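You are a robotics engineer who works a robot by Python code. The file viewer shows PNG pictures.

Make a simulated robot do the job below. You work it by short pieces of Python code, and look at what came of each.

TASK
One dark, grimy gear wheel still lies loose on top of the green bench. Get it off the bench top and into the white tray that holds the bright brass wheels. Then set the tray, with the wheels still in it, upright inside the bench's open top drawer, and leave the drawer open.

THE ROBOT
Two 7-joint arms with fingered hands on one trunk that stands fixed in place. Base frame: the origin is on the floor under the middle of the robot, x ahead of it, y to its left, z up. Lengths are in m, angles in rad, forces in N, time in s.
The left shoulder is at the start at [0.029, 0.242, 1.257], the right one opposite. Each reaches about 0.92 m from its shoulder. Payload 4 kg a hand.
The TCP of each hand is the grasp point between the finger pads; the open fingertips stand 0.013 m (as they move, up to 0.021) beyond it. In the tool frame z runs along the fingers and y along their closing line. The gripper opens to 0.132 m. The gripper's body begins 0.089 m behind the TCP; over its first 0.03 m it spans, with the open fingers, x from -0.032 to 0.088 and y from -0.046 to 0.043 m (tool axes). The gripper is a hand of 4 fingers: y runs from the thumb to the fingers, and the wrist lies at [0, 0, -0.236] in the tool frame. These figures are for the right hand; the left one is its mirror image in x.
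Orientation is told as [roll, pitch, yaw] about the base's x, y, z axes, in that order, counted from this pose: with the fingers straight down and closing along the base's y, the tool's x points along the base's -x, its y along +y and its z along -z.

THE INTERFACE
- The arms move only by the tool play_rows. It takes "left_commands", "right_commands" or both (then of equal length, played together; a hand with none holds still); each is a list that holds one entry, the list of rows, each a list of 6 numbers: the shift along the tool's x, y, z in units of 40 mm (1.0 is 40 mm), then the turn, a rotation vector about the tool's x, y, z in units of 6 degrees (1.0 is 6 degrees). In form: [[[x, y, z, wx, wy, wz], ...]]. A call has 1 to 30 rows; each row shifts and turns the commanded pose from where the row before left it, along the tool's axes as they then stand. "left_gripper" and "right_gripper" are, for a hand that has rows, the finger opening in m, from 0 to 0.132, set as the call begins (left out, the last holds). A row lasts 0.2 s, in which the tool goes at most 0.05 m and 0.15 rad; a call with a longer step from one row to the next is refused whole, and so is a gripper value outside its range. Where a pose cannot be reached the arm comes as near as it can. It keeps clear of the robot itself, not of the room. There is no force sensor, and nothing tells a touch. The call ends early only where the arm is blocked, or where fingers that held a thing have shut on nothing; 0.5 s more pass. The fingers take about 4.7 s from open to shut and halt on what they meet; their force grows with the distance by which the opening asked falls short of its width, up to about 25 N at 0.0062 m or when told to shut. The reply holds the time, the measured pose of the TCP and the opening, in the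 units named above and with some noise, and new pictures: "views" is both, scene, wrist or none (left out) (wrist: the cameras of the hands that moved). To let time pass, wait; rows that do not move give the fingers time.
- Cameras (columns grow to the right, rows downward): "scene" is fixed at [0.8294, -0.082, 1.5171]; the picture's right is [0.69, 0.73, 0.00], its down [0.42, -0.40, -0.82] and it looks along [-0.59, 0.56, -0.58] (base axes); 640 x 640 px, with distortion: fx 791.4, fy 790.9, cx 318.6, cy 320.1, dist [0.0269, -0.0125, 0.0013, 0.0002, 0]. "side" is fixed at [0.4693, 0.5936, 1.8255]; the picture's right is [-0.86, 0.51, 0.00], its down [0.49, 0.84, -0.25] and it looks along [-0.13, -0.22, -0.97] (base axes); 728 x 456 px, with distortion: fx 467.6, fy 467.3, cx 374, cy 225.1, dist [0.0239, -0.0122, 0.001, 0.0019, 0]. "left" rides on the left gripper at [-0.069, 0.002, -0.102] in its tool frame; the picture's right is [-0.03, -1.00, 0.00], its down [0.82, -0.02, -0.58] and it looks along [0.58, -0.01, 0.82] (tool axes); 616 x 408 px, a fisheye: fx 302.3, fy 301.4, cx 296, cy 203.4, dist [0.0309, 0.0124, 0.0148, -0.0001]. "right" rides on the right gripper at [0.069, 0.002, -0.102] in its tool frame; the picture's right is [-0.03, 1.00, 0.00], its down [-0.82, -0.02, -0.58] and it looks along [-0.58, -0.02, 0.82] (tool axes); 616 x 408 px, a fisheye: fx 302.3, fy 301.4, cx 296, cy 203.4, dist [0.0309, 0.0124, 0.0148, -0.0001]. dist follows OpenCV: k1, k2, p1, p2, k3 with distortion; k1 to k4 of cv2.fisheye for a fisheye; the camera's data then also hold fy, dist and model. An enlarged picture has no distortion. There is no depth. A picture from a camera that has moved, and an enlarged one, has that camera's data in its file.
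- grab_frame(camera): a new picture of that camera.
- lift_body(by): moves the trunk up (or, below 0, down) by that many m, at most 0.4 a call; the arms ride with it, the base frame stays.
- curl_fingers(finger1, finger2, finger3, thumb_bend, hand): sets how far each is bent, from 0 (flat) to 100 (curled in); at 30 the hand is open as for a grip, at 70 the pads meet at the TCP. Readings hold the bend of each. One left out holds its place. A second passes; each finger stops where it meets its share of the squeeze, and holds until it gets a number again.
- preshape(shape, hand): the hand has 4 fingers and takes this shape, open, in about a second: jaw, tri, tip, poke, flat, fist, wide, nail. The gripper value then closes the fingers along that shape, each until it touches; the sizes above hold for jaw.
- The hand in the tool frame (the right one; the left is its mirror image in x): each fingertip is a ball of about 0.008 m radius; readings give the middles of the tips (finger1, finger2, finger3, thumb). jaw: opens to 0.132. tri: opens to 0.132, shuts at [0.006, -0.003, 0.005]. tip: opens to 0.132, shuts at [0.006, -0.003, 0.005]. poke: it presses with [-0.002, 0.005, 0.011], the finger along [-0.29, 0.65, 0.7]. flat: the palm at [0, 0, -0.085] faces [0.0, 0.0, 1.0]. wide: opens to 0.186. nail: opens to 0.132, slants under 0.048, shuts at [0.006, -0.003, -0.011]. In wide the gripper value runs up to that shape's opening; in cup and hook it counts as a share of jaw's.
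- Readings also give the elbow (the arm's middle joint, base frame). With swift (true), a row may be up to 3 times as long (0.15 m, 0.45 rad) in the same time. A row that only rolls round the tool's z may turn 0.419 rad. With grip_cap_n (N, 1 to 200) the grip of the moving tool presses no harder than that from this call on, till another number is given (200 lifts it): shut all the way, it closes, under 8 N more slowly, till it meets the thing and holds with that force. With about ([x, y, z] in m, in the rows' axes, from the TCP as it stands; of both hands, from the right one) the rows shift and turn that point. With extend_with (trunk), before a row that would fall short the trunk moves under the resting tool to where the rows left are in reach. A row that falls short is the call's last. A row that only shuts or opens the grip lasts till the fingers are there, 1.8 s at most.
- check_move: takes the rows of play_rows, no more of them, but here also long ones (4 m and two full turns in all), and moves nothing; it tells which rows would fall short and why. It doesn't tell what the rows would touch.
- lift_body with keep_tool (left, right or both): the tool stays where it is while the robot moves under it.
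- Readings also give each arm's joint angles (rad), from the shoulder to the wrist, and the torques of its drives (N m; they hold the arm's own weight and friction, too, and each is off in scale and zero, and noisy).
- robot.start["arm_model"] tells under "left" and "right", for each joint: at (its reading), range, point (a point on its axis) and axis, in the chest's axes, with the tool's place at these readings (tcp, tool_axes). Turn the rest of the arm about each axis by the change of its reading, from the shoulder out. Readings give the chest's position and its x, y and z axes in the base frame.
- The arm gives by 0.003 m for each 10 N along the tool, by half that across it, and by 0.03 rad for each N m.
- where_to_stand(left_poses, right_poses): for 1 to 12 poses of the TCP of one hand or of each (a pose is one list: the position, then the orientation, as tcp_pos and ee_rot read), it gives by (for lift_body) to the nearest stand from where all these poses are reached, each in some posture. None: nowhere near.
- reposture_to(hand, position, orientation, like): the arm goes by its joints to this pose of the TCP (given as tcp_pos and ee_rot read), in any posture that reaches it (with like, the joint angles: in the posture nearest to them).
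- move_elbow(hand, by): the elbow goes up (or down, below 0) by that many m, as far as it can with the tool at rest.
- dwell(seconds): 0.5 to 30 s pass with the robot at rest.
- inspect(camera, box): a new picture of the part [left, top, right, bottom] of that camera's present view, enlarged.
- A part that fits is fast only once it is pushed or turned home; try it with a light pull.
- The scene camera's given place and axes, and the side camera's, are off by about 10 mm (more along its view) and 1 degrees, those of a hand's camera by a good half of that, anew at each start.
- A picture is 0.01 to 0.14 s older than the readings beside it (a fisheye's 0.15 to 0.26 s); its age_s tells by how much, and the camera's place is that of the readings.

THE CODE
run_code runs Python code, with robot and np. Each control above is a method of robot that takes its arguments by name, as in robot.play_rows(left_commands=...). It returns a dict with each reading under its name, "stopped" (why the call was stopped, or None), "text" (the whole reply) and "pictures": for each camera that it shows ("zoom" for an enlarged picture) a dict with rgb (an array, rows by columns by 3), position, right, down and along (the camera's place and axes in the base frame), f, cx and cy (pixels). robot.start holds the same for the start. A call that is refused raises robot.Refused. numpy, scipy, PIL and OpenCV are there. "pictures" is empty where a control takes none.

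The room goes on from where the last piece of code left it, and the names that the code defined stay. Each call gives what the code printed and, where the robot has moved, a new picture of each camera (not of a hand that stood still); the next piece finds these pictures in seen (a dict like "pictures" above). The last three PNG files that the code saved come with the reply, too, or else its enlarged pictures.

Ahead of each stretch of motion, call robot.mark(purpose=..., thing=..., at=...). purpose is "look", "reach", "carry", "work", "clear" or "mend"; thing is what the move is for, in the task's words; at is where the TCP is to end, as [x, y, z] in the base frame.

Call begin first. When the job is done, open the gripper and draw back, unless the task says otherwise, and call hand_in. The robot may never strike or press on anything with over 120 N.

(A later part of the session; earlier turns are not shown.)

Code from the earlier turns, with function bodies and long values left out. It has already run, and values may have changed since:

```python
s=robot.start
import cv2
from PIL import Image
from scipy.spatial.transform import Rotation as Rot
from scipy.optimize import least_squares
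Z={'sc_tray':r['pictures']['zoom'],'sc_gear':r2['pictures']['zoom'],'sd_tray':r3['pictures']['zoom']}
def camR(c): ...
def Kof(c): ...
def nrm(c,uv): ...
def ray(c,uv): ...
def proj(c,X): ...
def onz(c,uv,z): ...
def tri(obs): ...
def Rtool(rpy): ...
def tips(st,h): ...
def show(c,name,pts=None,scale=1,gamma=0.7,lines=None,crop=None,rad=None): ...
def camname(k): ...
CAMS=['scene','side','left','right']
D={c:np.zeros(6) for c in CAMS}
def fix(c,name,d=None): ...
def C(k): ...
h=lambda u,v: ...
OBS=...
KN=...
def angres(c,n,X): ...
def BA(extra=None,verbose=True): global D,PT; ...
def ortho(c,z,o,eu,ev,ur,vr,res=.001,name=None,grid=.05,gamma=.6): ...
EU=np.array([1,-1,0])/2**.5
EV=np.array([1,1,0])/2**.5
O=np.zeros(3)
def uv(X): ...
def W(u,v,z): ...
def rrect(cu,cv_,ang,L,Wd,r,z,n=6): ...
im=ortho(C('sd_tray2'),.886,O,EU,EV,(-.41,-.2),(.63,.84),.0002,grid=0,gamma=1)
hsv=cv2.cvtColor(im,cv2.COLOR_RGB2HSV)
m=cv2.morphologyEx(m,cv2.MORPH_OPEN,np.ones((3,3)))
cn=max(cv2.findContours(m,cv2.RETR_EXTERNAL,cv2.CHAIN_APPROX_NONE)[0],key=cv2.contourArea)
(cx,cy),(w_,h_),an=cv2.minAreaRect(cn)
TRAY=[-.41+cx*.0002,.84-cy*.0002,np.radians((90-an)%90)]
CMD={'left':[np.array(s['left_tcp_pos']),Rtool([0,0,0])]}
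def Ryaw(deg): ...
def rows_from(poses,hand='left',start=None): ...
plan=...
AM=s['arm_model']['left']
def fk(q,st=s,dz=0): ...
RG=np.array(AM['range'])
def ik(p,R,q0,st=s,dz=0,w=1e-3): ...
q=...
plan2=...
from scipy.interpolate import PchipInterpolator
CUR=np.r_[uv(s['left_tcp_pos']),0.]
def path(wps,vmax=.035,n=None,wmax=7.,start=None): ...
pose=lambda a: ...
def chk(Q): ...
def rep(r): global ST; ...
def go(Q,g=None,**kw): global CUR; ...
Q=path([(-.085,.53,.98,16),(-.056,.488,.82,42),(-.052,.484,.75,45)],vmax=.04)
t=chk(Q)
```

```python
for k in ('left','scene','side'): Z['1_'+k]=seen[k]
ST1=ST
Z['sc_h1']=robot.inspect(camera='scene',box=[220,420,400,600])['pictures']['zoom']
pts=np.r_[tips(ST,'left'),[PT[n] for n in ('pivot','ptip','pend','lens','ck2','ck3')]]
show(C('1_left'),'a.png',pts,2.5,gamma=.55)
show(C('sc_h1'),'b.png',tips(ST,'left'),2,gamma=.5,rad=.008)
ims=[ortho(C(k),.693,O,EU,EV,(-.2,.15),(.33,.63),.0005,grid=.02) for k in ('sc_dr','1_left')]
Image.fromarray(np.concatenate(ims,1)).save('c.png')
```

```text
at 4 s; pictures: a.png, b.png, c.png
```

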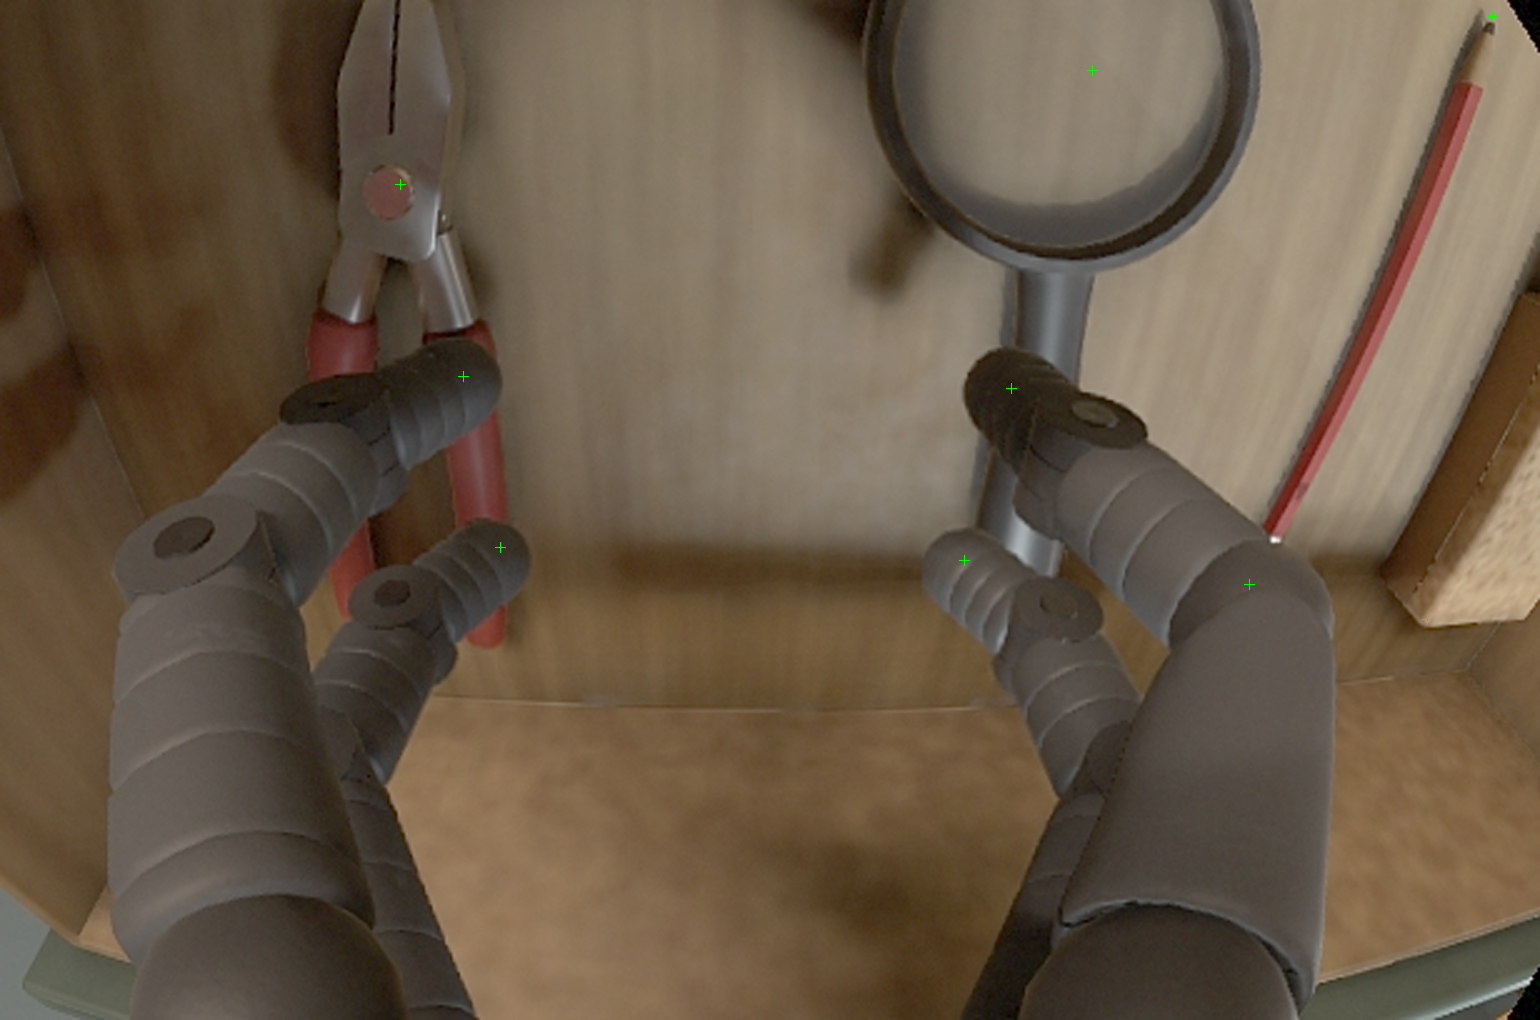

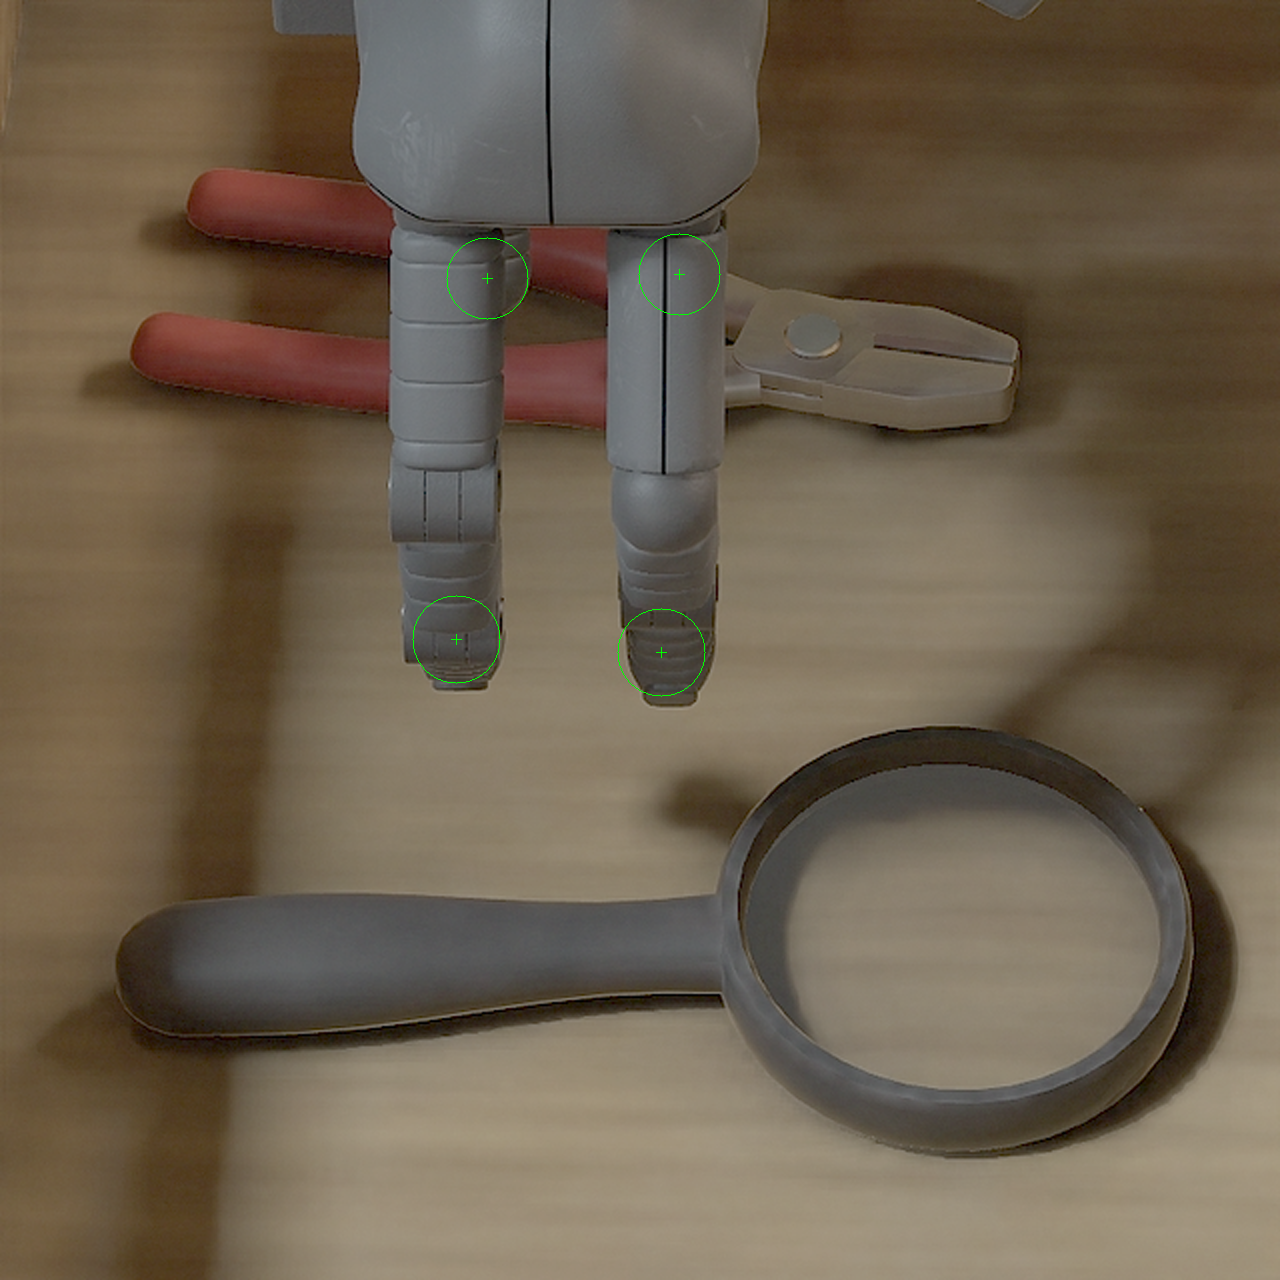

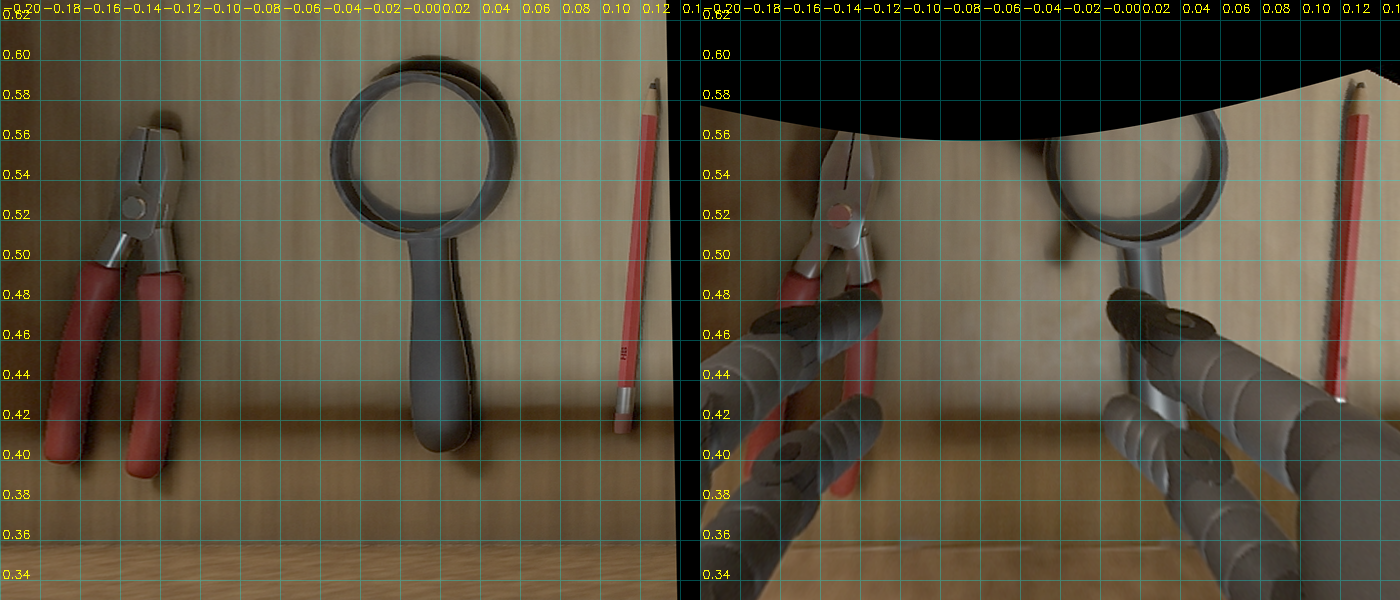

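```python
hs=lambda u,v,k:((u+.5)/k-.5,(v+.5)/k-.5)
OBS['pivot']+=[('1_left',hs(387,193,2.5)),('sc_h1',hs(812,335,2))]
OBS['ptip']+=[('1_left',hs(1492,21,2.5))]
OBS['slit']=[('1_left',hs(391,134,2.5)),('sc_h1',hs(873,347,2))]
OBS['plend']=[('1_left',hs(487,646,2.5)),('sc_h1',hs(131,350,2)),('l_dr1',(412,378))]
OBS['floorL']=[('sc_dr2',hs(172,71,1.8)),('l_dr1',(334,484))]
OBS['floorR']=[('1_left',hs(1467,671,2.5)),('l_dr2',(325,215))]
OBS['ck2']+=[('1_left',hs(1424,626,2.5))]
T1=tips(ST1,'left')
KN+=[('1_left',hs(461,379,2.5),T1[0]),('1_left',hs(496,553,2.5),T1[1]),('1_left',hs(958,564,2.5),T1[2]),('1_left',hs(1004,389,2.5),T1[3]),
('sc_h1',hs(460,640,2),T1[2]),('sc_h1',hs(670,655,2),T1[3])]
def extra(P,d): return [(P['floorL'][2]-P['floorR'][2])/.001,(P['ptip'][2]-P['pend'][2])/.001,(P['ptip'][2]-P['floorL'][2]-.0035)/.001]
BA(extra,verbose=False)
for c in CAMS: print(c,D[c])
for n in PT: print(n,uv(PT[n]))
for z in (.69,.694): print(z,[uv(onz(C('1_left'),hs(*p,2.5),z))[:2] for p in [(100,412),(20,195),(500,699),(900,710)]],[uv(onz(C('sc_dr2'),hs(*p,1.8),z))[:2] for p in [(300,72),(700,77),(100,440),(38,830)]])
```

```text
res lens l_dr1 [-0.016   1.6313]
  res mb2 l_tray [-1.9385  0.1591]
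  res plend sc_h1 [-0.2278 -1.671 ]
scene [ 0.0019  0.0119 -0.0065 -0.0031 -0.0026  0.0122]
side [-0.0006  0.0001 -0.0022 -0.0048  0.0052  0.0072]
left [ 0.002  -0.0002  0.     -0.0035 -0.0008  0.0012]
right [-0.0001  0.0018 -0.0082  0.0048  0.0017 -0.0008]
gearpin [-0.0218  0.7261  0.879 ]
w1 [-0.3163  0.765   0.8766]
w2 [-0.2693  0.6976  0.8774]
w3 [-0.3096  0.6759  0.8786]
ptip [0.1272 0.5883 0.696 ]
pend [0.1124 0.4139 0.6968]
pivot [-0.1224  0.5249  0.7073]
ck1 [0.2399 0.415  0.7196]
ck2 [0.1794 0.4156 0.7212]
ck3 [0.179  0.5225 0.7194]
ck4 [0.2387 0.5224 0.7215]
knob [-0.4232  0.7169  0.905 ]
mb1 [-0.4168  0.6923  0.8853]
lens [0.0151 0.5511 0.7039]
dcornerL [-0.2467  0.3508  0.8053]
dcornerR [0.2888 0.3522 0.8054]
mb2 [-0.4163  0.7658  0.8864]
slit [-0.1213  0.5366  0.7044]
plend [-0.1246  0.3905  0.7003]
floorL [-0.2421  0.356   0.694 ]
floorR [0.2829 0.3567 0.6945]
0.69 [array([-0.2455,  0.4675]), array([-0.2466,  0.5357]), array([-0.1306,  0.3527]), array([0.0074, 0.3521])] [array([-0.2477,  0.3945]), array([-0.2468,  0.5171]), array([-0.0972,  0.3534]), array([0.0321, 0.3555])]
0.694 [array([-0.2408,  0.4695]), array([-0.2418,  0.5361]), array([-0.1287,  0.3576]), array([0.006, 0.357])] [array([-0.2433,  0.3952]), array([-0.2424,  0.5172]), array([-0.0935,  0.3543]), array([0.0351, 0.3563])]
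at 4 s; pictures: none, as the robot has not moved
```

```python
Q1=path([(-.049,.484,.7088)],n=4)
Q2=path([(-.0825,.484,.7088)],n=5,start=Q1[-1])
Q=np.r_[Q1,Q2]; t=chk(Q); print(t)
if t.startswith('every'):
    robot.mark(purpose='work',thing='pliers in the drawer, nudged aside to make room for the tray',at=W(*Q[-1,:3]).tolist())
    r=go(Q)
    Z['sc_a']=robot.inspect(camera='scene',box=[190,400,420,630])['pictures']['zoom']
    Z['l_a']=robot.grab_frame(camera='left')['pictures']['left']
    ims=[ortho(C(k),.70,O,EU,EV,(-.25,.15),(.33,.63),.0005,grid=.02) for k in ('sc_a','l_a')]
    Image.fromarray(np.concatenate(ims,1)).save('c.png')
```

```text
Traceback (most recent call last):
  File "code15", line 2, in <module>
    Q1=path([(-.049,.484,.7088)],n=4)
  File "code12", line 5, in path
    A=np.array([CUR if start is None else start]+[list(w) for w in wps],float)
ValueError: setting an array element with a sequence. The requested array has an inhomogeneous shape after 1 dimensions. The detected shape was (2,) + inhomogeneous part.
at 4 s; pictures: none, as the robot has not moved
```

```python
Q1=path([(-.049,.484,.7088,45)],n=4)
Q2=path([(-.0825,.484,.7088,45)],n=5,start=Q1[-1])
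Q=np.r_[Q1,Q2]; t=chk(Q); print(t)
if t.startswith('every'):
    robot.mark(purpose='work',thing='pliers in the drawer, nudged aside to make room for the tray',at=W(*Q[-1,:3]).tolist())
    r=go(Q)
    Z['sc_a']=robot.inspect(camera='scene',box=[190,400,420,630])['pictures']['zoom']
    Z['l_a']=robot.grab_frame(camera='left')['pictures']['left']
    ims=[ortho(C(k),.70,O,EU,EV,(-.25,.15),(.33,.63),.0005,grid=.02) for k in ('sc_a','l_a')]
    Image.fromarray(np.concatenate(ims,1)).save('c.png')
```

```text
every row is in reach
left fingertips at the last pose, as now bent (base frame): [[0.265, 0.444, 0.705], [0.239, 0.418, 0.705], [0.302, 0.356, 0.705], [0.329, 0.38, 0.704]]
t 6.5 stopped None | cmd [-0.0825  0.484   0.7088 45.    ] | tcp [-0.082   0.4834  0.7103] [ 0.17  0.   44.98] gap 0.0743
 q [-0.291, 0.841, -0.154, 1.96, 0.716, -1.421, 2.747] tau [2.35, 10.06, 5.58, 4.47, -0.19, -0.42, 0.22] elbow [-0.3695  0.342   1.0195] chest [0.0098, -0.0005, 1.2574]
 bend [48.0, 48.0, 48.0, 48.0] tips [[-0.0182, 0.0443, 0.0044], [0.018, 0.0437, 0.0056], [0.0182, -0.0441, 0.0047], [-0.0178, -0.0455, 0.0057]]
at 6 s; pictures: scene, left, side, c.png
```

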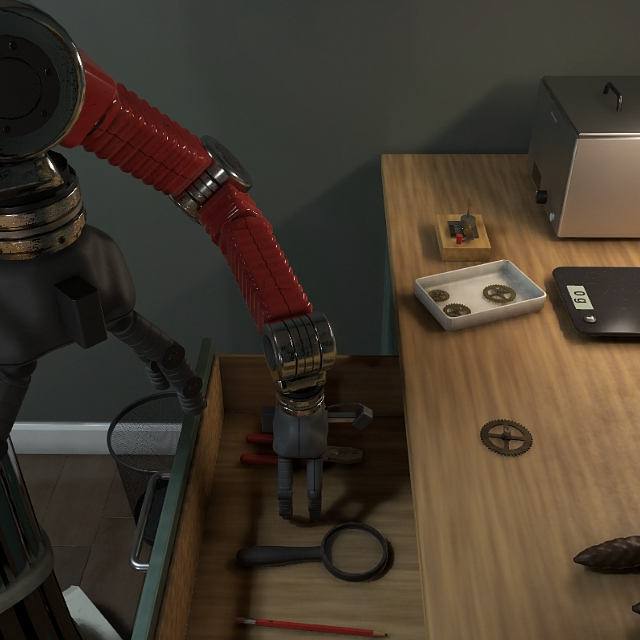

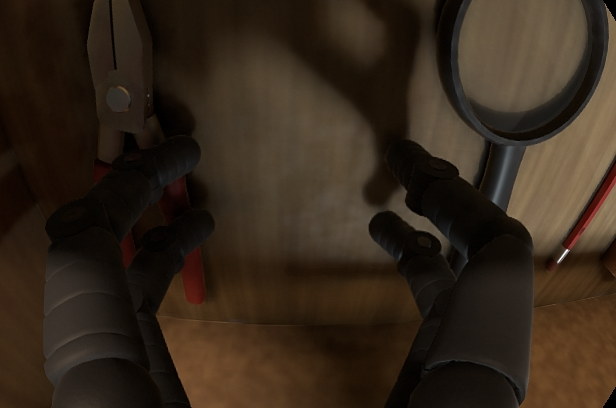

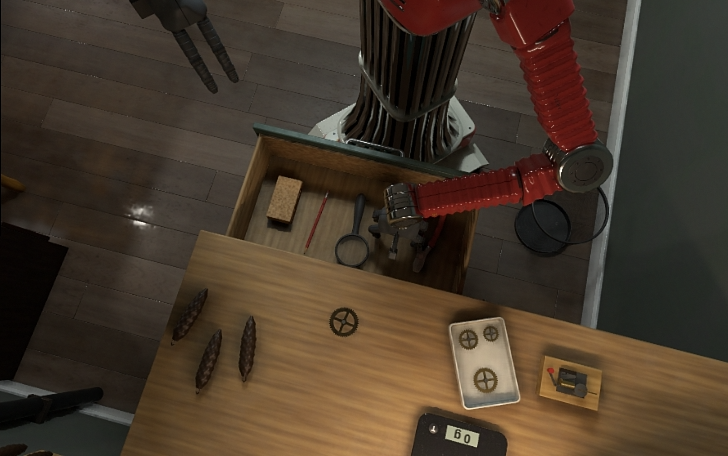

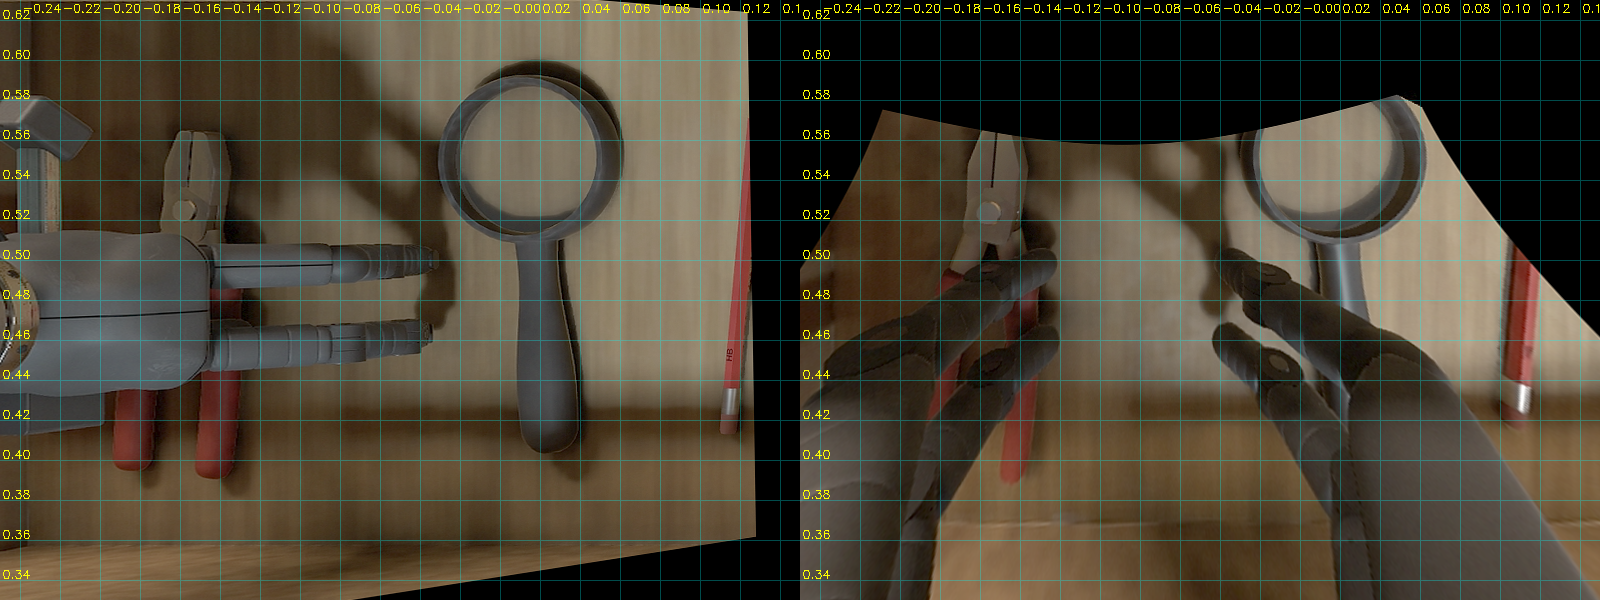

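```python
Q=path([(-.042,.482,.7088,45),(-.0165,.502,.7088,45)],vmax=.013)
t=chk(Q); print(len(Q),t)
if t.startswith('every'):
    robot.mark(purpose='work',thing='magnifier in the drawer, nudged aside to make room for the tray',at=W(*Q[-1,:3]).tolist())
    r=go(Q)
    Z['sc_a']=robot.inspect(camera='scene',box=[190,400,430,640])['pictures']['zoom']
    Z['l_a']=robot.grab_frame(camera='left')['pictures']['left']
    ims=[ortho(C(k),.70,O,EU,EV,(-.25,.15),(.33,.63),.0005,grid=.02) for k in ('sc_a','l_a')]
    Image.fromarray(np.concatenate(ims,1)).save('c.png')
```

```text
9 every row is in reach
left fingertips at the last pose, as now bent (base frame): [[0.324, 0.41, 0.705], [0.299, 0.385, 0.705], [0.361, 0.322, 0.705], [0.388, 0.346, 0.704]]
t 8.6 stopped None | cmd [-0.0165  0.502   0.7088 45.    ] | tcp [-0.0156  0.502   0.7096] [ 0.06  0.   44.81] gap 0.0753
 q [-0.049, 0.737, -0.284, 1.854, 0.668, -1.522, 2.752] tau [5.69, 9.0, 5.91, 5.46, 0.05, 0.07, 0.15] elbow [-0.3087  0.3594  0.9885] chest [0.0098, -0.0003, 1.2575]
 bend [48.0, 47.0, 48.0, 48.0] tips [[-0.0182, 0.0443, 0.0044], [0.0184, 0.0461, 0.0047], [0.0182, -0.0441, 0.0047], [-0.0178, -0.0456, 0.0061]]
at 9 s; pictures: scene, left, side, c.png
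```

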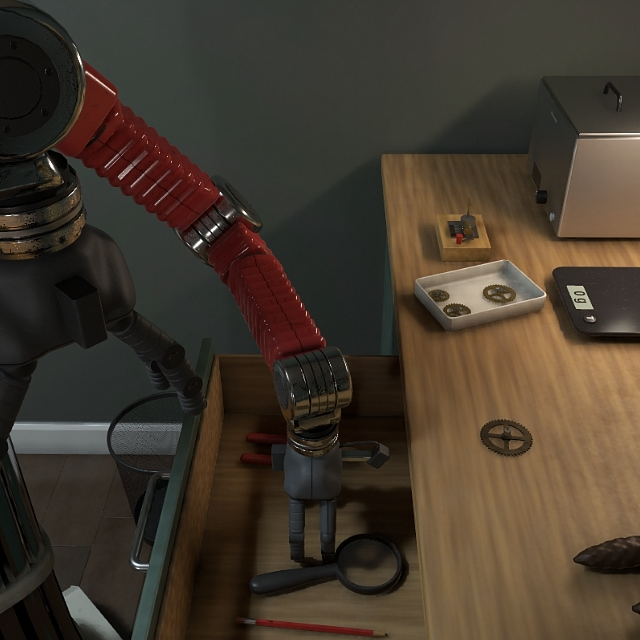

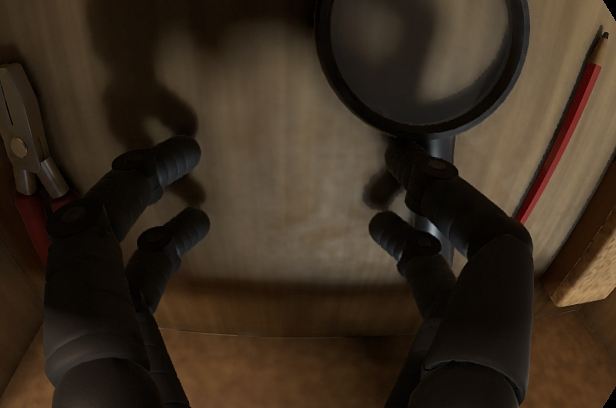

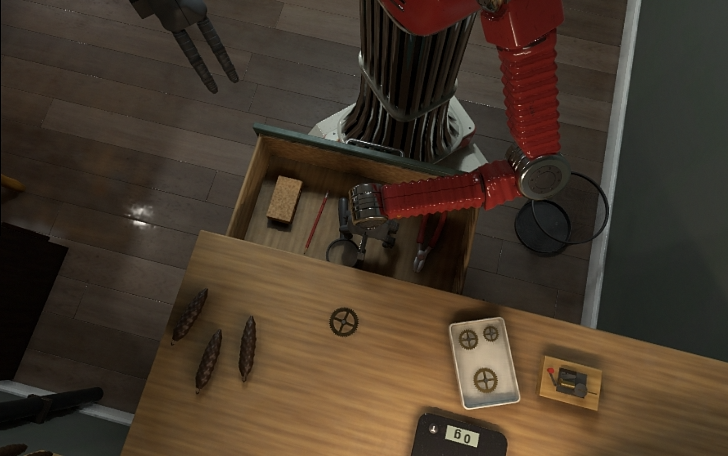

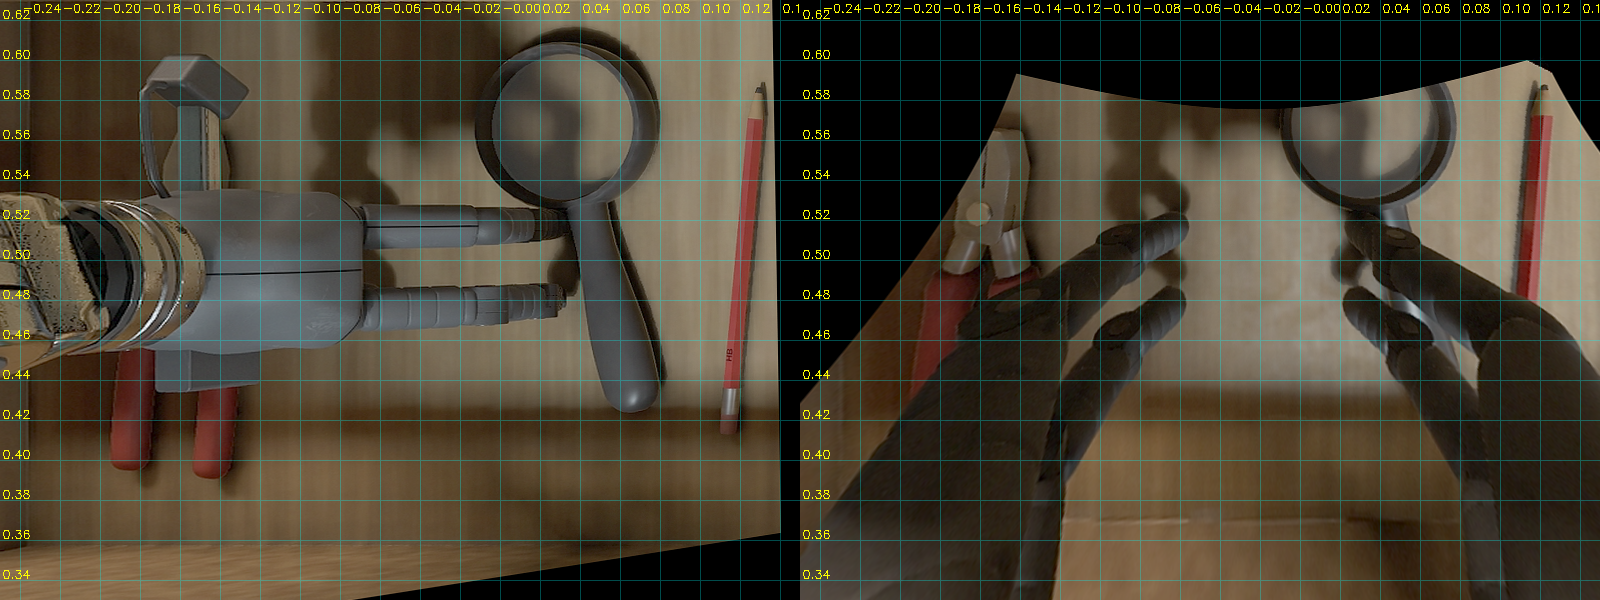

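```python
Q=path([(-.022,.499,.775,45)],n=4)
robot.mark(purpose='clear',thing='magnifier in the drawer',at=W(*Q[-1,:3]).tolist())
r=go(Q)
G=uv(PT['gearpin']); print(G)
robot.mark(purpose='reach',thing='dark gear wheel',at=W(G[0],G[1]-.006,.879).tolist())
r=robot.preshape(shape='tip',hand='left'); rep(r)
Z['sc_gear2']=robot.inspect(camera='scene',box=[466,395,546,475])['pictures']['zoom']
def circ(u,v,z,r): return np.array([W(u+r*np.cos(t),v+r*np.sin(t),z) for t in np.linspace(0,2*np.pi,30)])
show(C('sc_gear2'),'a.png',[PT['gearpin']],2,gamma=.55,lines=[circ(G[0],G[1],.863,.029),circ(G[0],G[1],.875,.004)])
```

```text
t 9.8 stopped None | cmd [-0.022  0.499  0.775 45.   ] | tcp [-0.0219  0.4992  0.7744] [ 0.06 -0.06 44.81] gap 0.0753
 q [-0.065, 0.812, -0.204, 2.03, 0.759, -1.656, 2.819] tau [6.07, 9.3, 5.94, 4.75, 0.16, -0.17, 0.12] elbow [-0.3257  0.3755  1.0087] chest [0.0098, -0.0003, 1.2577]
 bend [48.0, 47.0, 48.0, 48.0] tips [[-0.0182, 0.0443, 0.0044], [0.0184, 0.0461, 0.0047], [0.0182, -0.0441, 0.0047], [-0.0178, -0.0456, 0.0061]]
[-0.0218  0.7261  0.879 ]
t 10.7 stopped None | cmd [-0.022  0.499  0.775 45.   ] | tcp [-0.0218  0.4992  0.774 ] [ 0.17  0.   44.81] gap 0.1265
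 q [-0.065, 0.812, -0.204, 2.026, 0.759, -1.658, 2.817] tau [5.75, 9.0, 6.01, 5.09, 0.03, -0.06, 0.25] elbow [-0.3249  0.37    1.0092] chest [0.0097, -0.0003, 1.2577]
 bend [30.0, 30.0, 30.0, 32.0] tips [[-0.0185, 0.0738, 0.0045], [0.0179, 0.0737, 0.0049], [0.0179, -0.0725, 0.0051], [-0.0177, -0.073, 0.0063]]
at 11 s; pictures: scene, left, side, a.png
```

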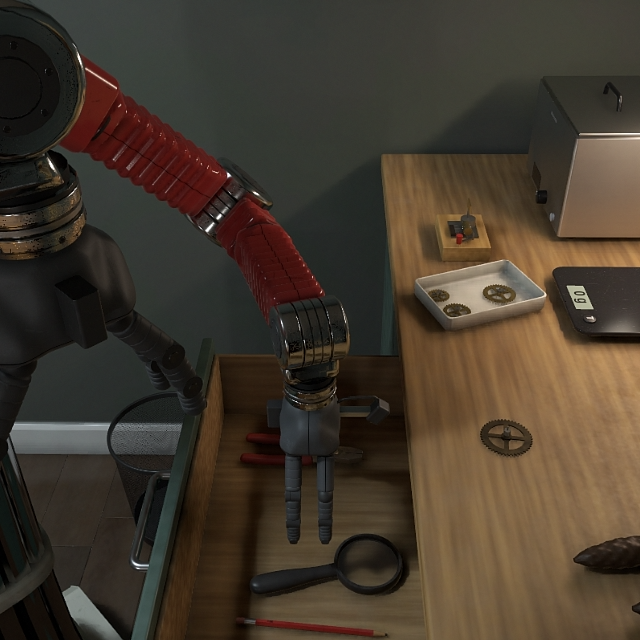

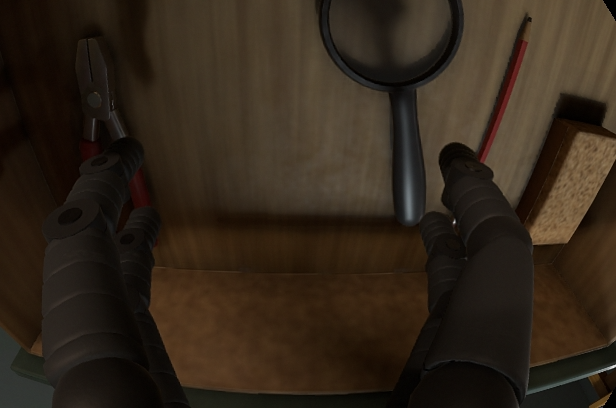

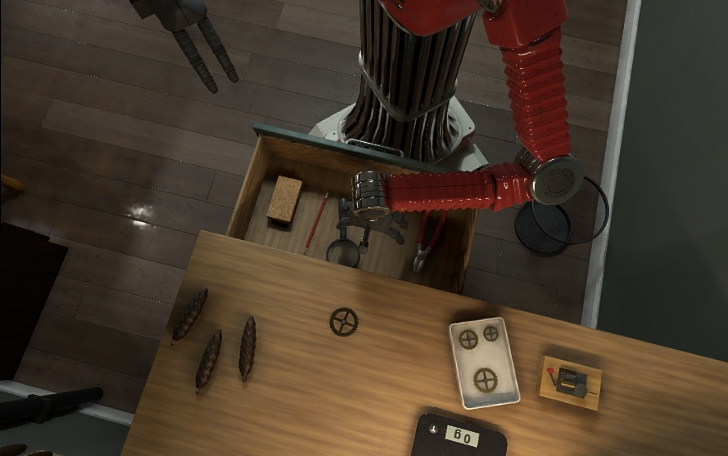

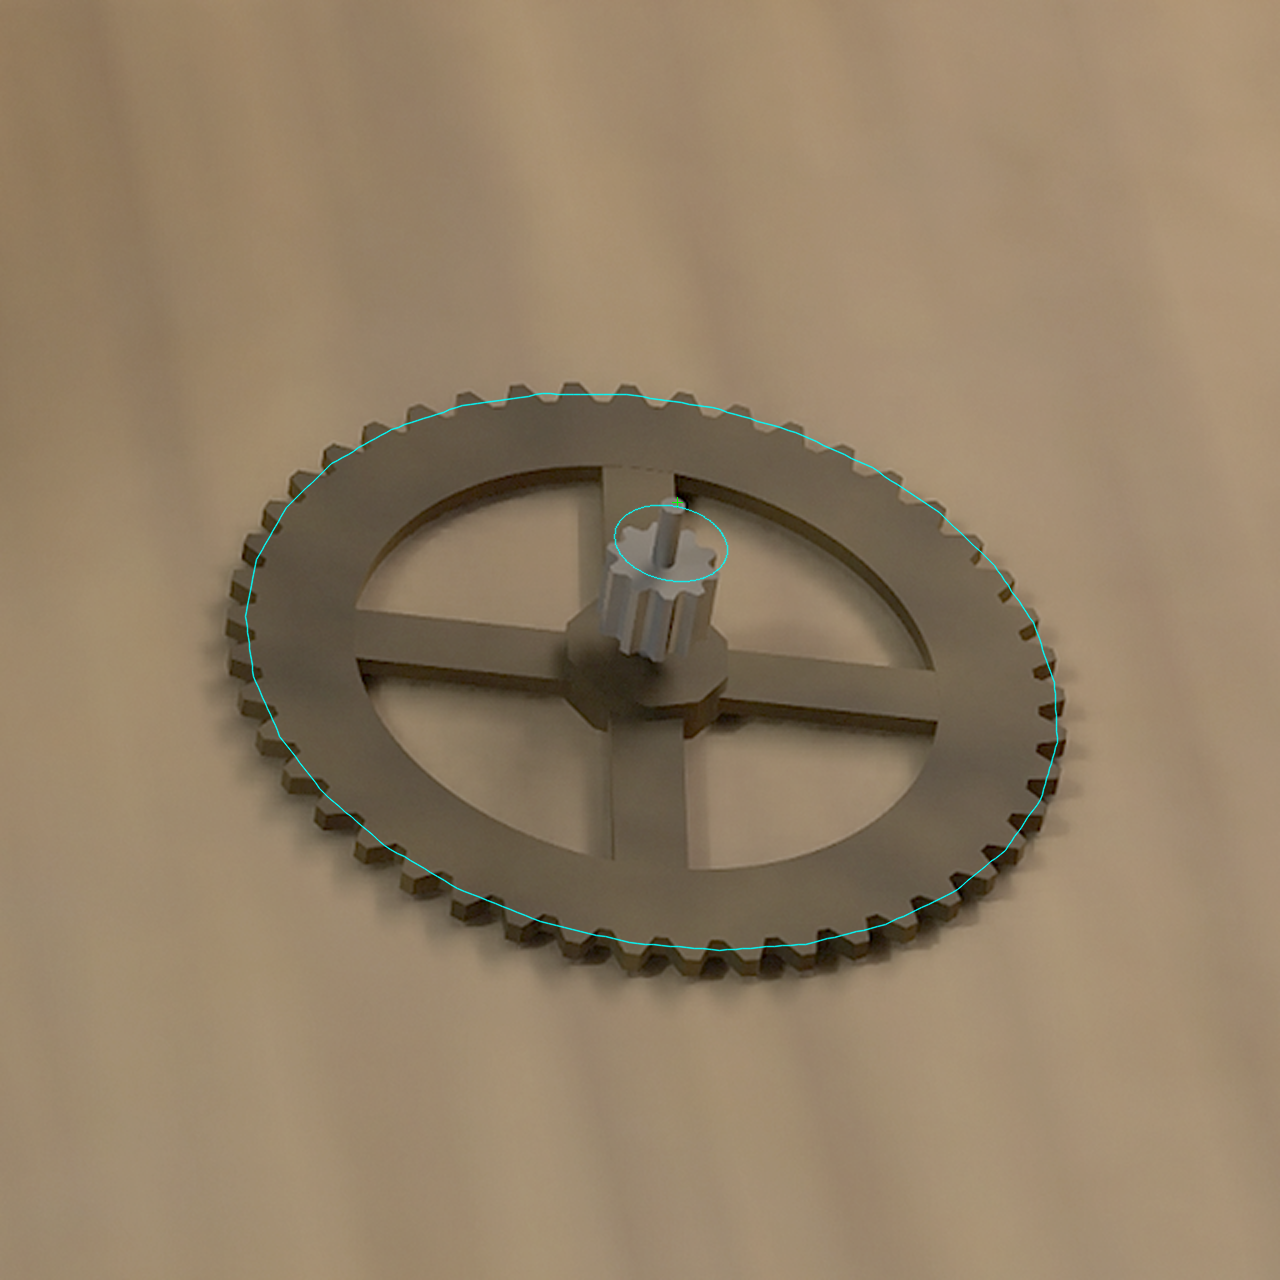

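```python
def tcp_for(u,v,z,yaw,off=(-.018,0,0)):
    return np.r_[uv(W(u,v,z)-Ryaw(yaw)@np.array(off)),yaw]
H=tcp_for(G[0],G[1],.903,-4); print(H)
Q=path([(-.024,.507,.84,40),(-.028,.57,.925,26),(H[0],.68,.93,2),H],vmax=.03)
print(Q); t=chk(Q); print(len(Q),t)
if t.startswith('every'):
    robot.mark(purpose='reach',thing='dark gear wheel',at=W(H[0],H[1],.878).tolist())
    r=go(Q,g=.02)
```

```text
[-0.0354  0.7143  0.903  -4.    ]
[[-0.0222  0.4991  0.781  44.66  ]
 [-0.0227  0.5002  0.7988 43.5236]
 [-0.0236  0.5046  0.8283 41.1629]
 [-0.0246  0.5123  0.8571 38.1613]
 [-0.0255  0.5255  0.8838 35.0454]
 [-0.0265  0.5432  0.9078 31.483 ]
 [-0.0278  0.5674  0.9245 26.5732]
 [-0.0302  0.597   0.9273 19.9235]
 [-0.0327  0.6267  0.9289 13.2138]
 [-0.0347  0.6565  0.9298  6.7368]
 [-0.0354  0.6861  0.9287  0.8574]
 [-0.0354  0.7027  0.9155 -2.0651]
 [-0.0354  0.7113  0.9061 -3.5171]
 [-0.0354  0.7143  0.903  -4.    ]]
14 every row is in reach
left fingertips at the last pose, as now bent (base frame): [[0.503, 0.601, 0.899], [0.467, 0.605, 0.899], [0.457, 0.458, 0.899], [0.492, 0.456, 0.898]]
t 14.0 stopped None | cmd [-0.0354  0.7143  0.903  -4.    ] | tcp [-0.0356  0.7129  0.9051] [ 0.4   0.17 -3.9 ] gap 0.0196
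 q [0.576, 1.025, -0.391, 1.473, 1.079, -1.724, 1.618] tau [10.93, 12.09, 7.87, 3.56, 0.14, 0.04, 0.25] elbow [-0.2727  0.4883  1.1107] chest [0.0106, -0.0003, 1.2579]
 bend [64.0, 64.0, 64.0, 65.0] tips [[-0.0181, 0.0181, 0.0052], [0.0178, 0.0179, 0.0047], [0.0185, -0.0178, 0.0063], [-0.0177, -0.0179, 0.0055]]
at 14 s; pictures: scene, left, side
```

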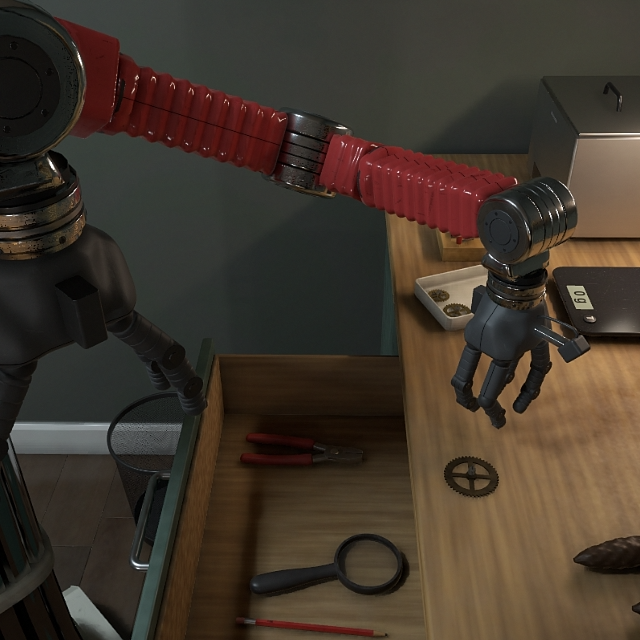

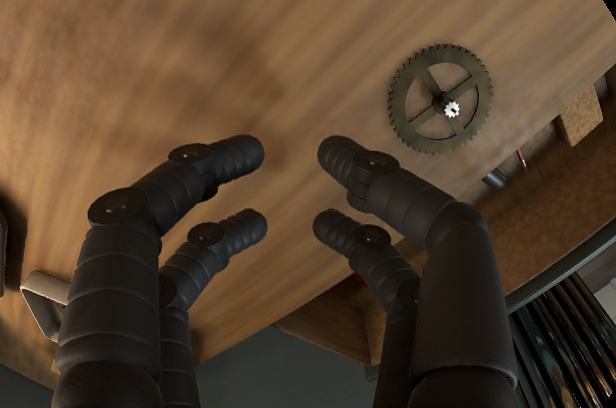

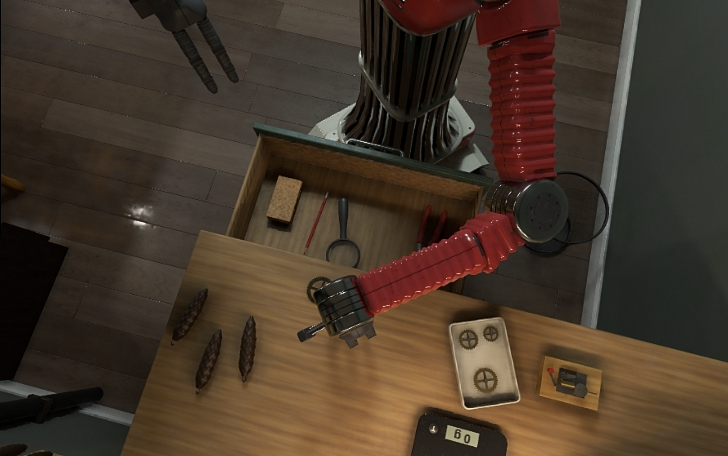

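```python
for k in ('left','scene','side'): Z['2_'+k]=seen[k]
ST2=ST
Z['sc_g2']=robot.inspect(camera='scene',box=[425,380,555,510])['pictures']['zoom']
Z['l_g2']=robot.inspect(camera='left',box=[370,30,510,170])['pictures']['zoom']
show(C('sc_g2'),'a.png',tips(ST,'left'),2,gamma=.5,rad=.008)
show(C('l_g2'),'b.png',None,2,gamma=.7)
show(C('2_left'),'c.png',tips(ST,'left'),2.5,gamma=.6,rad=.008)
print(r['text'])
```

```text
time_s: 14.0
left_tcp_pos: [0.4789, 0.5293, 0.9051]
left_ee_rot: [0.007, 0.003, -0.068]
left_finger_gap: 0.0196
left_shape: tip
left_bend: [64.0, 64.0, 64.0, 65.0]
left_fingertips: [[-0.0181, 0.0181, 0.0052], [0.0178, 0.0179, 0.0047], [0.0185, -0.0178, 0.0063], [-0.0177, -0.0179, 0.0055]]
left_joint angles: [0.576, 1.025, -0.391, 1.473, 1.079, -1.724, 1.618]
left_joint torques: [10.93, 12.09, 7.87, 3.56, 0.14, 0.04, 0.25]
left_elbow: [0.1525, 0.5381, 1.1107]
right_tcp_pos: [0.4682, 0.0506, 1.1604]
right_ee_rot: [0.0, 0.002, 0.002]
right_finger_gap: 0.1318
right_shape: jaw
right_bend: [30.0, 30.0, 30.0, 30.0]
right_fingertips: [[0.0173, 0.0737, 0.0043], [-0.0187, 0.075, 0.0052], [-0.0181, -0.0747, 0.0048], [0.0179, -0.074, 0.0058]]
right_joint angles: [1.578, 0.058, -1.124, 1.468, 1.494, -2.011, -0.183]
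right_joint torques: [23.67, -1.28, 10.35, 3.05, 0.11, -0.1, 0.11]
right_elbow: [0.3835, -0.2374, 1.2629]
left joints allow a turn about the tool's z of: [4.712, -1.571]
trunk travel left (down, up): [-0.484, 0.272]
chest position: [0.0106, -0.0003, 1.2579]
chest axes: [[0.9994, -0.0001, -0.034], [0.0001, 1.0, -0.0001], [0.034, 0.0001, 0.9994]]
at 14 s; pictures: a.png, b.png, c.png
```

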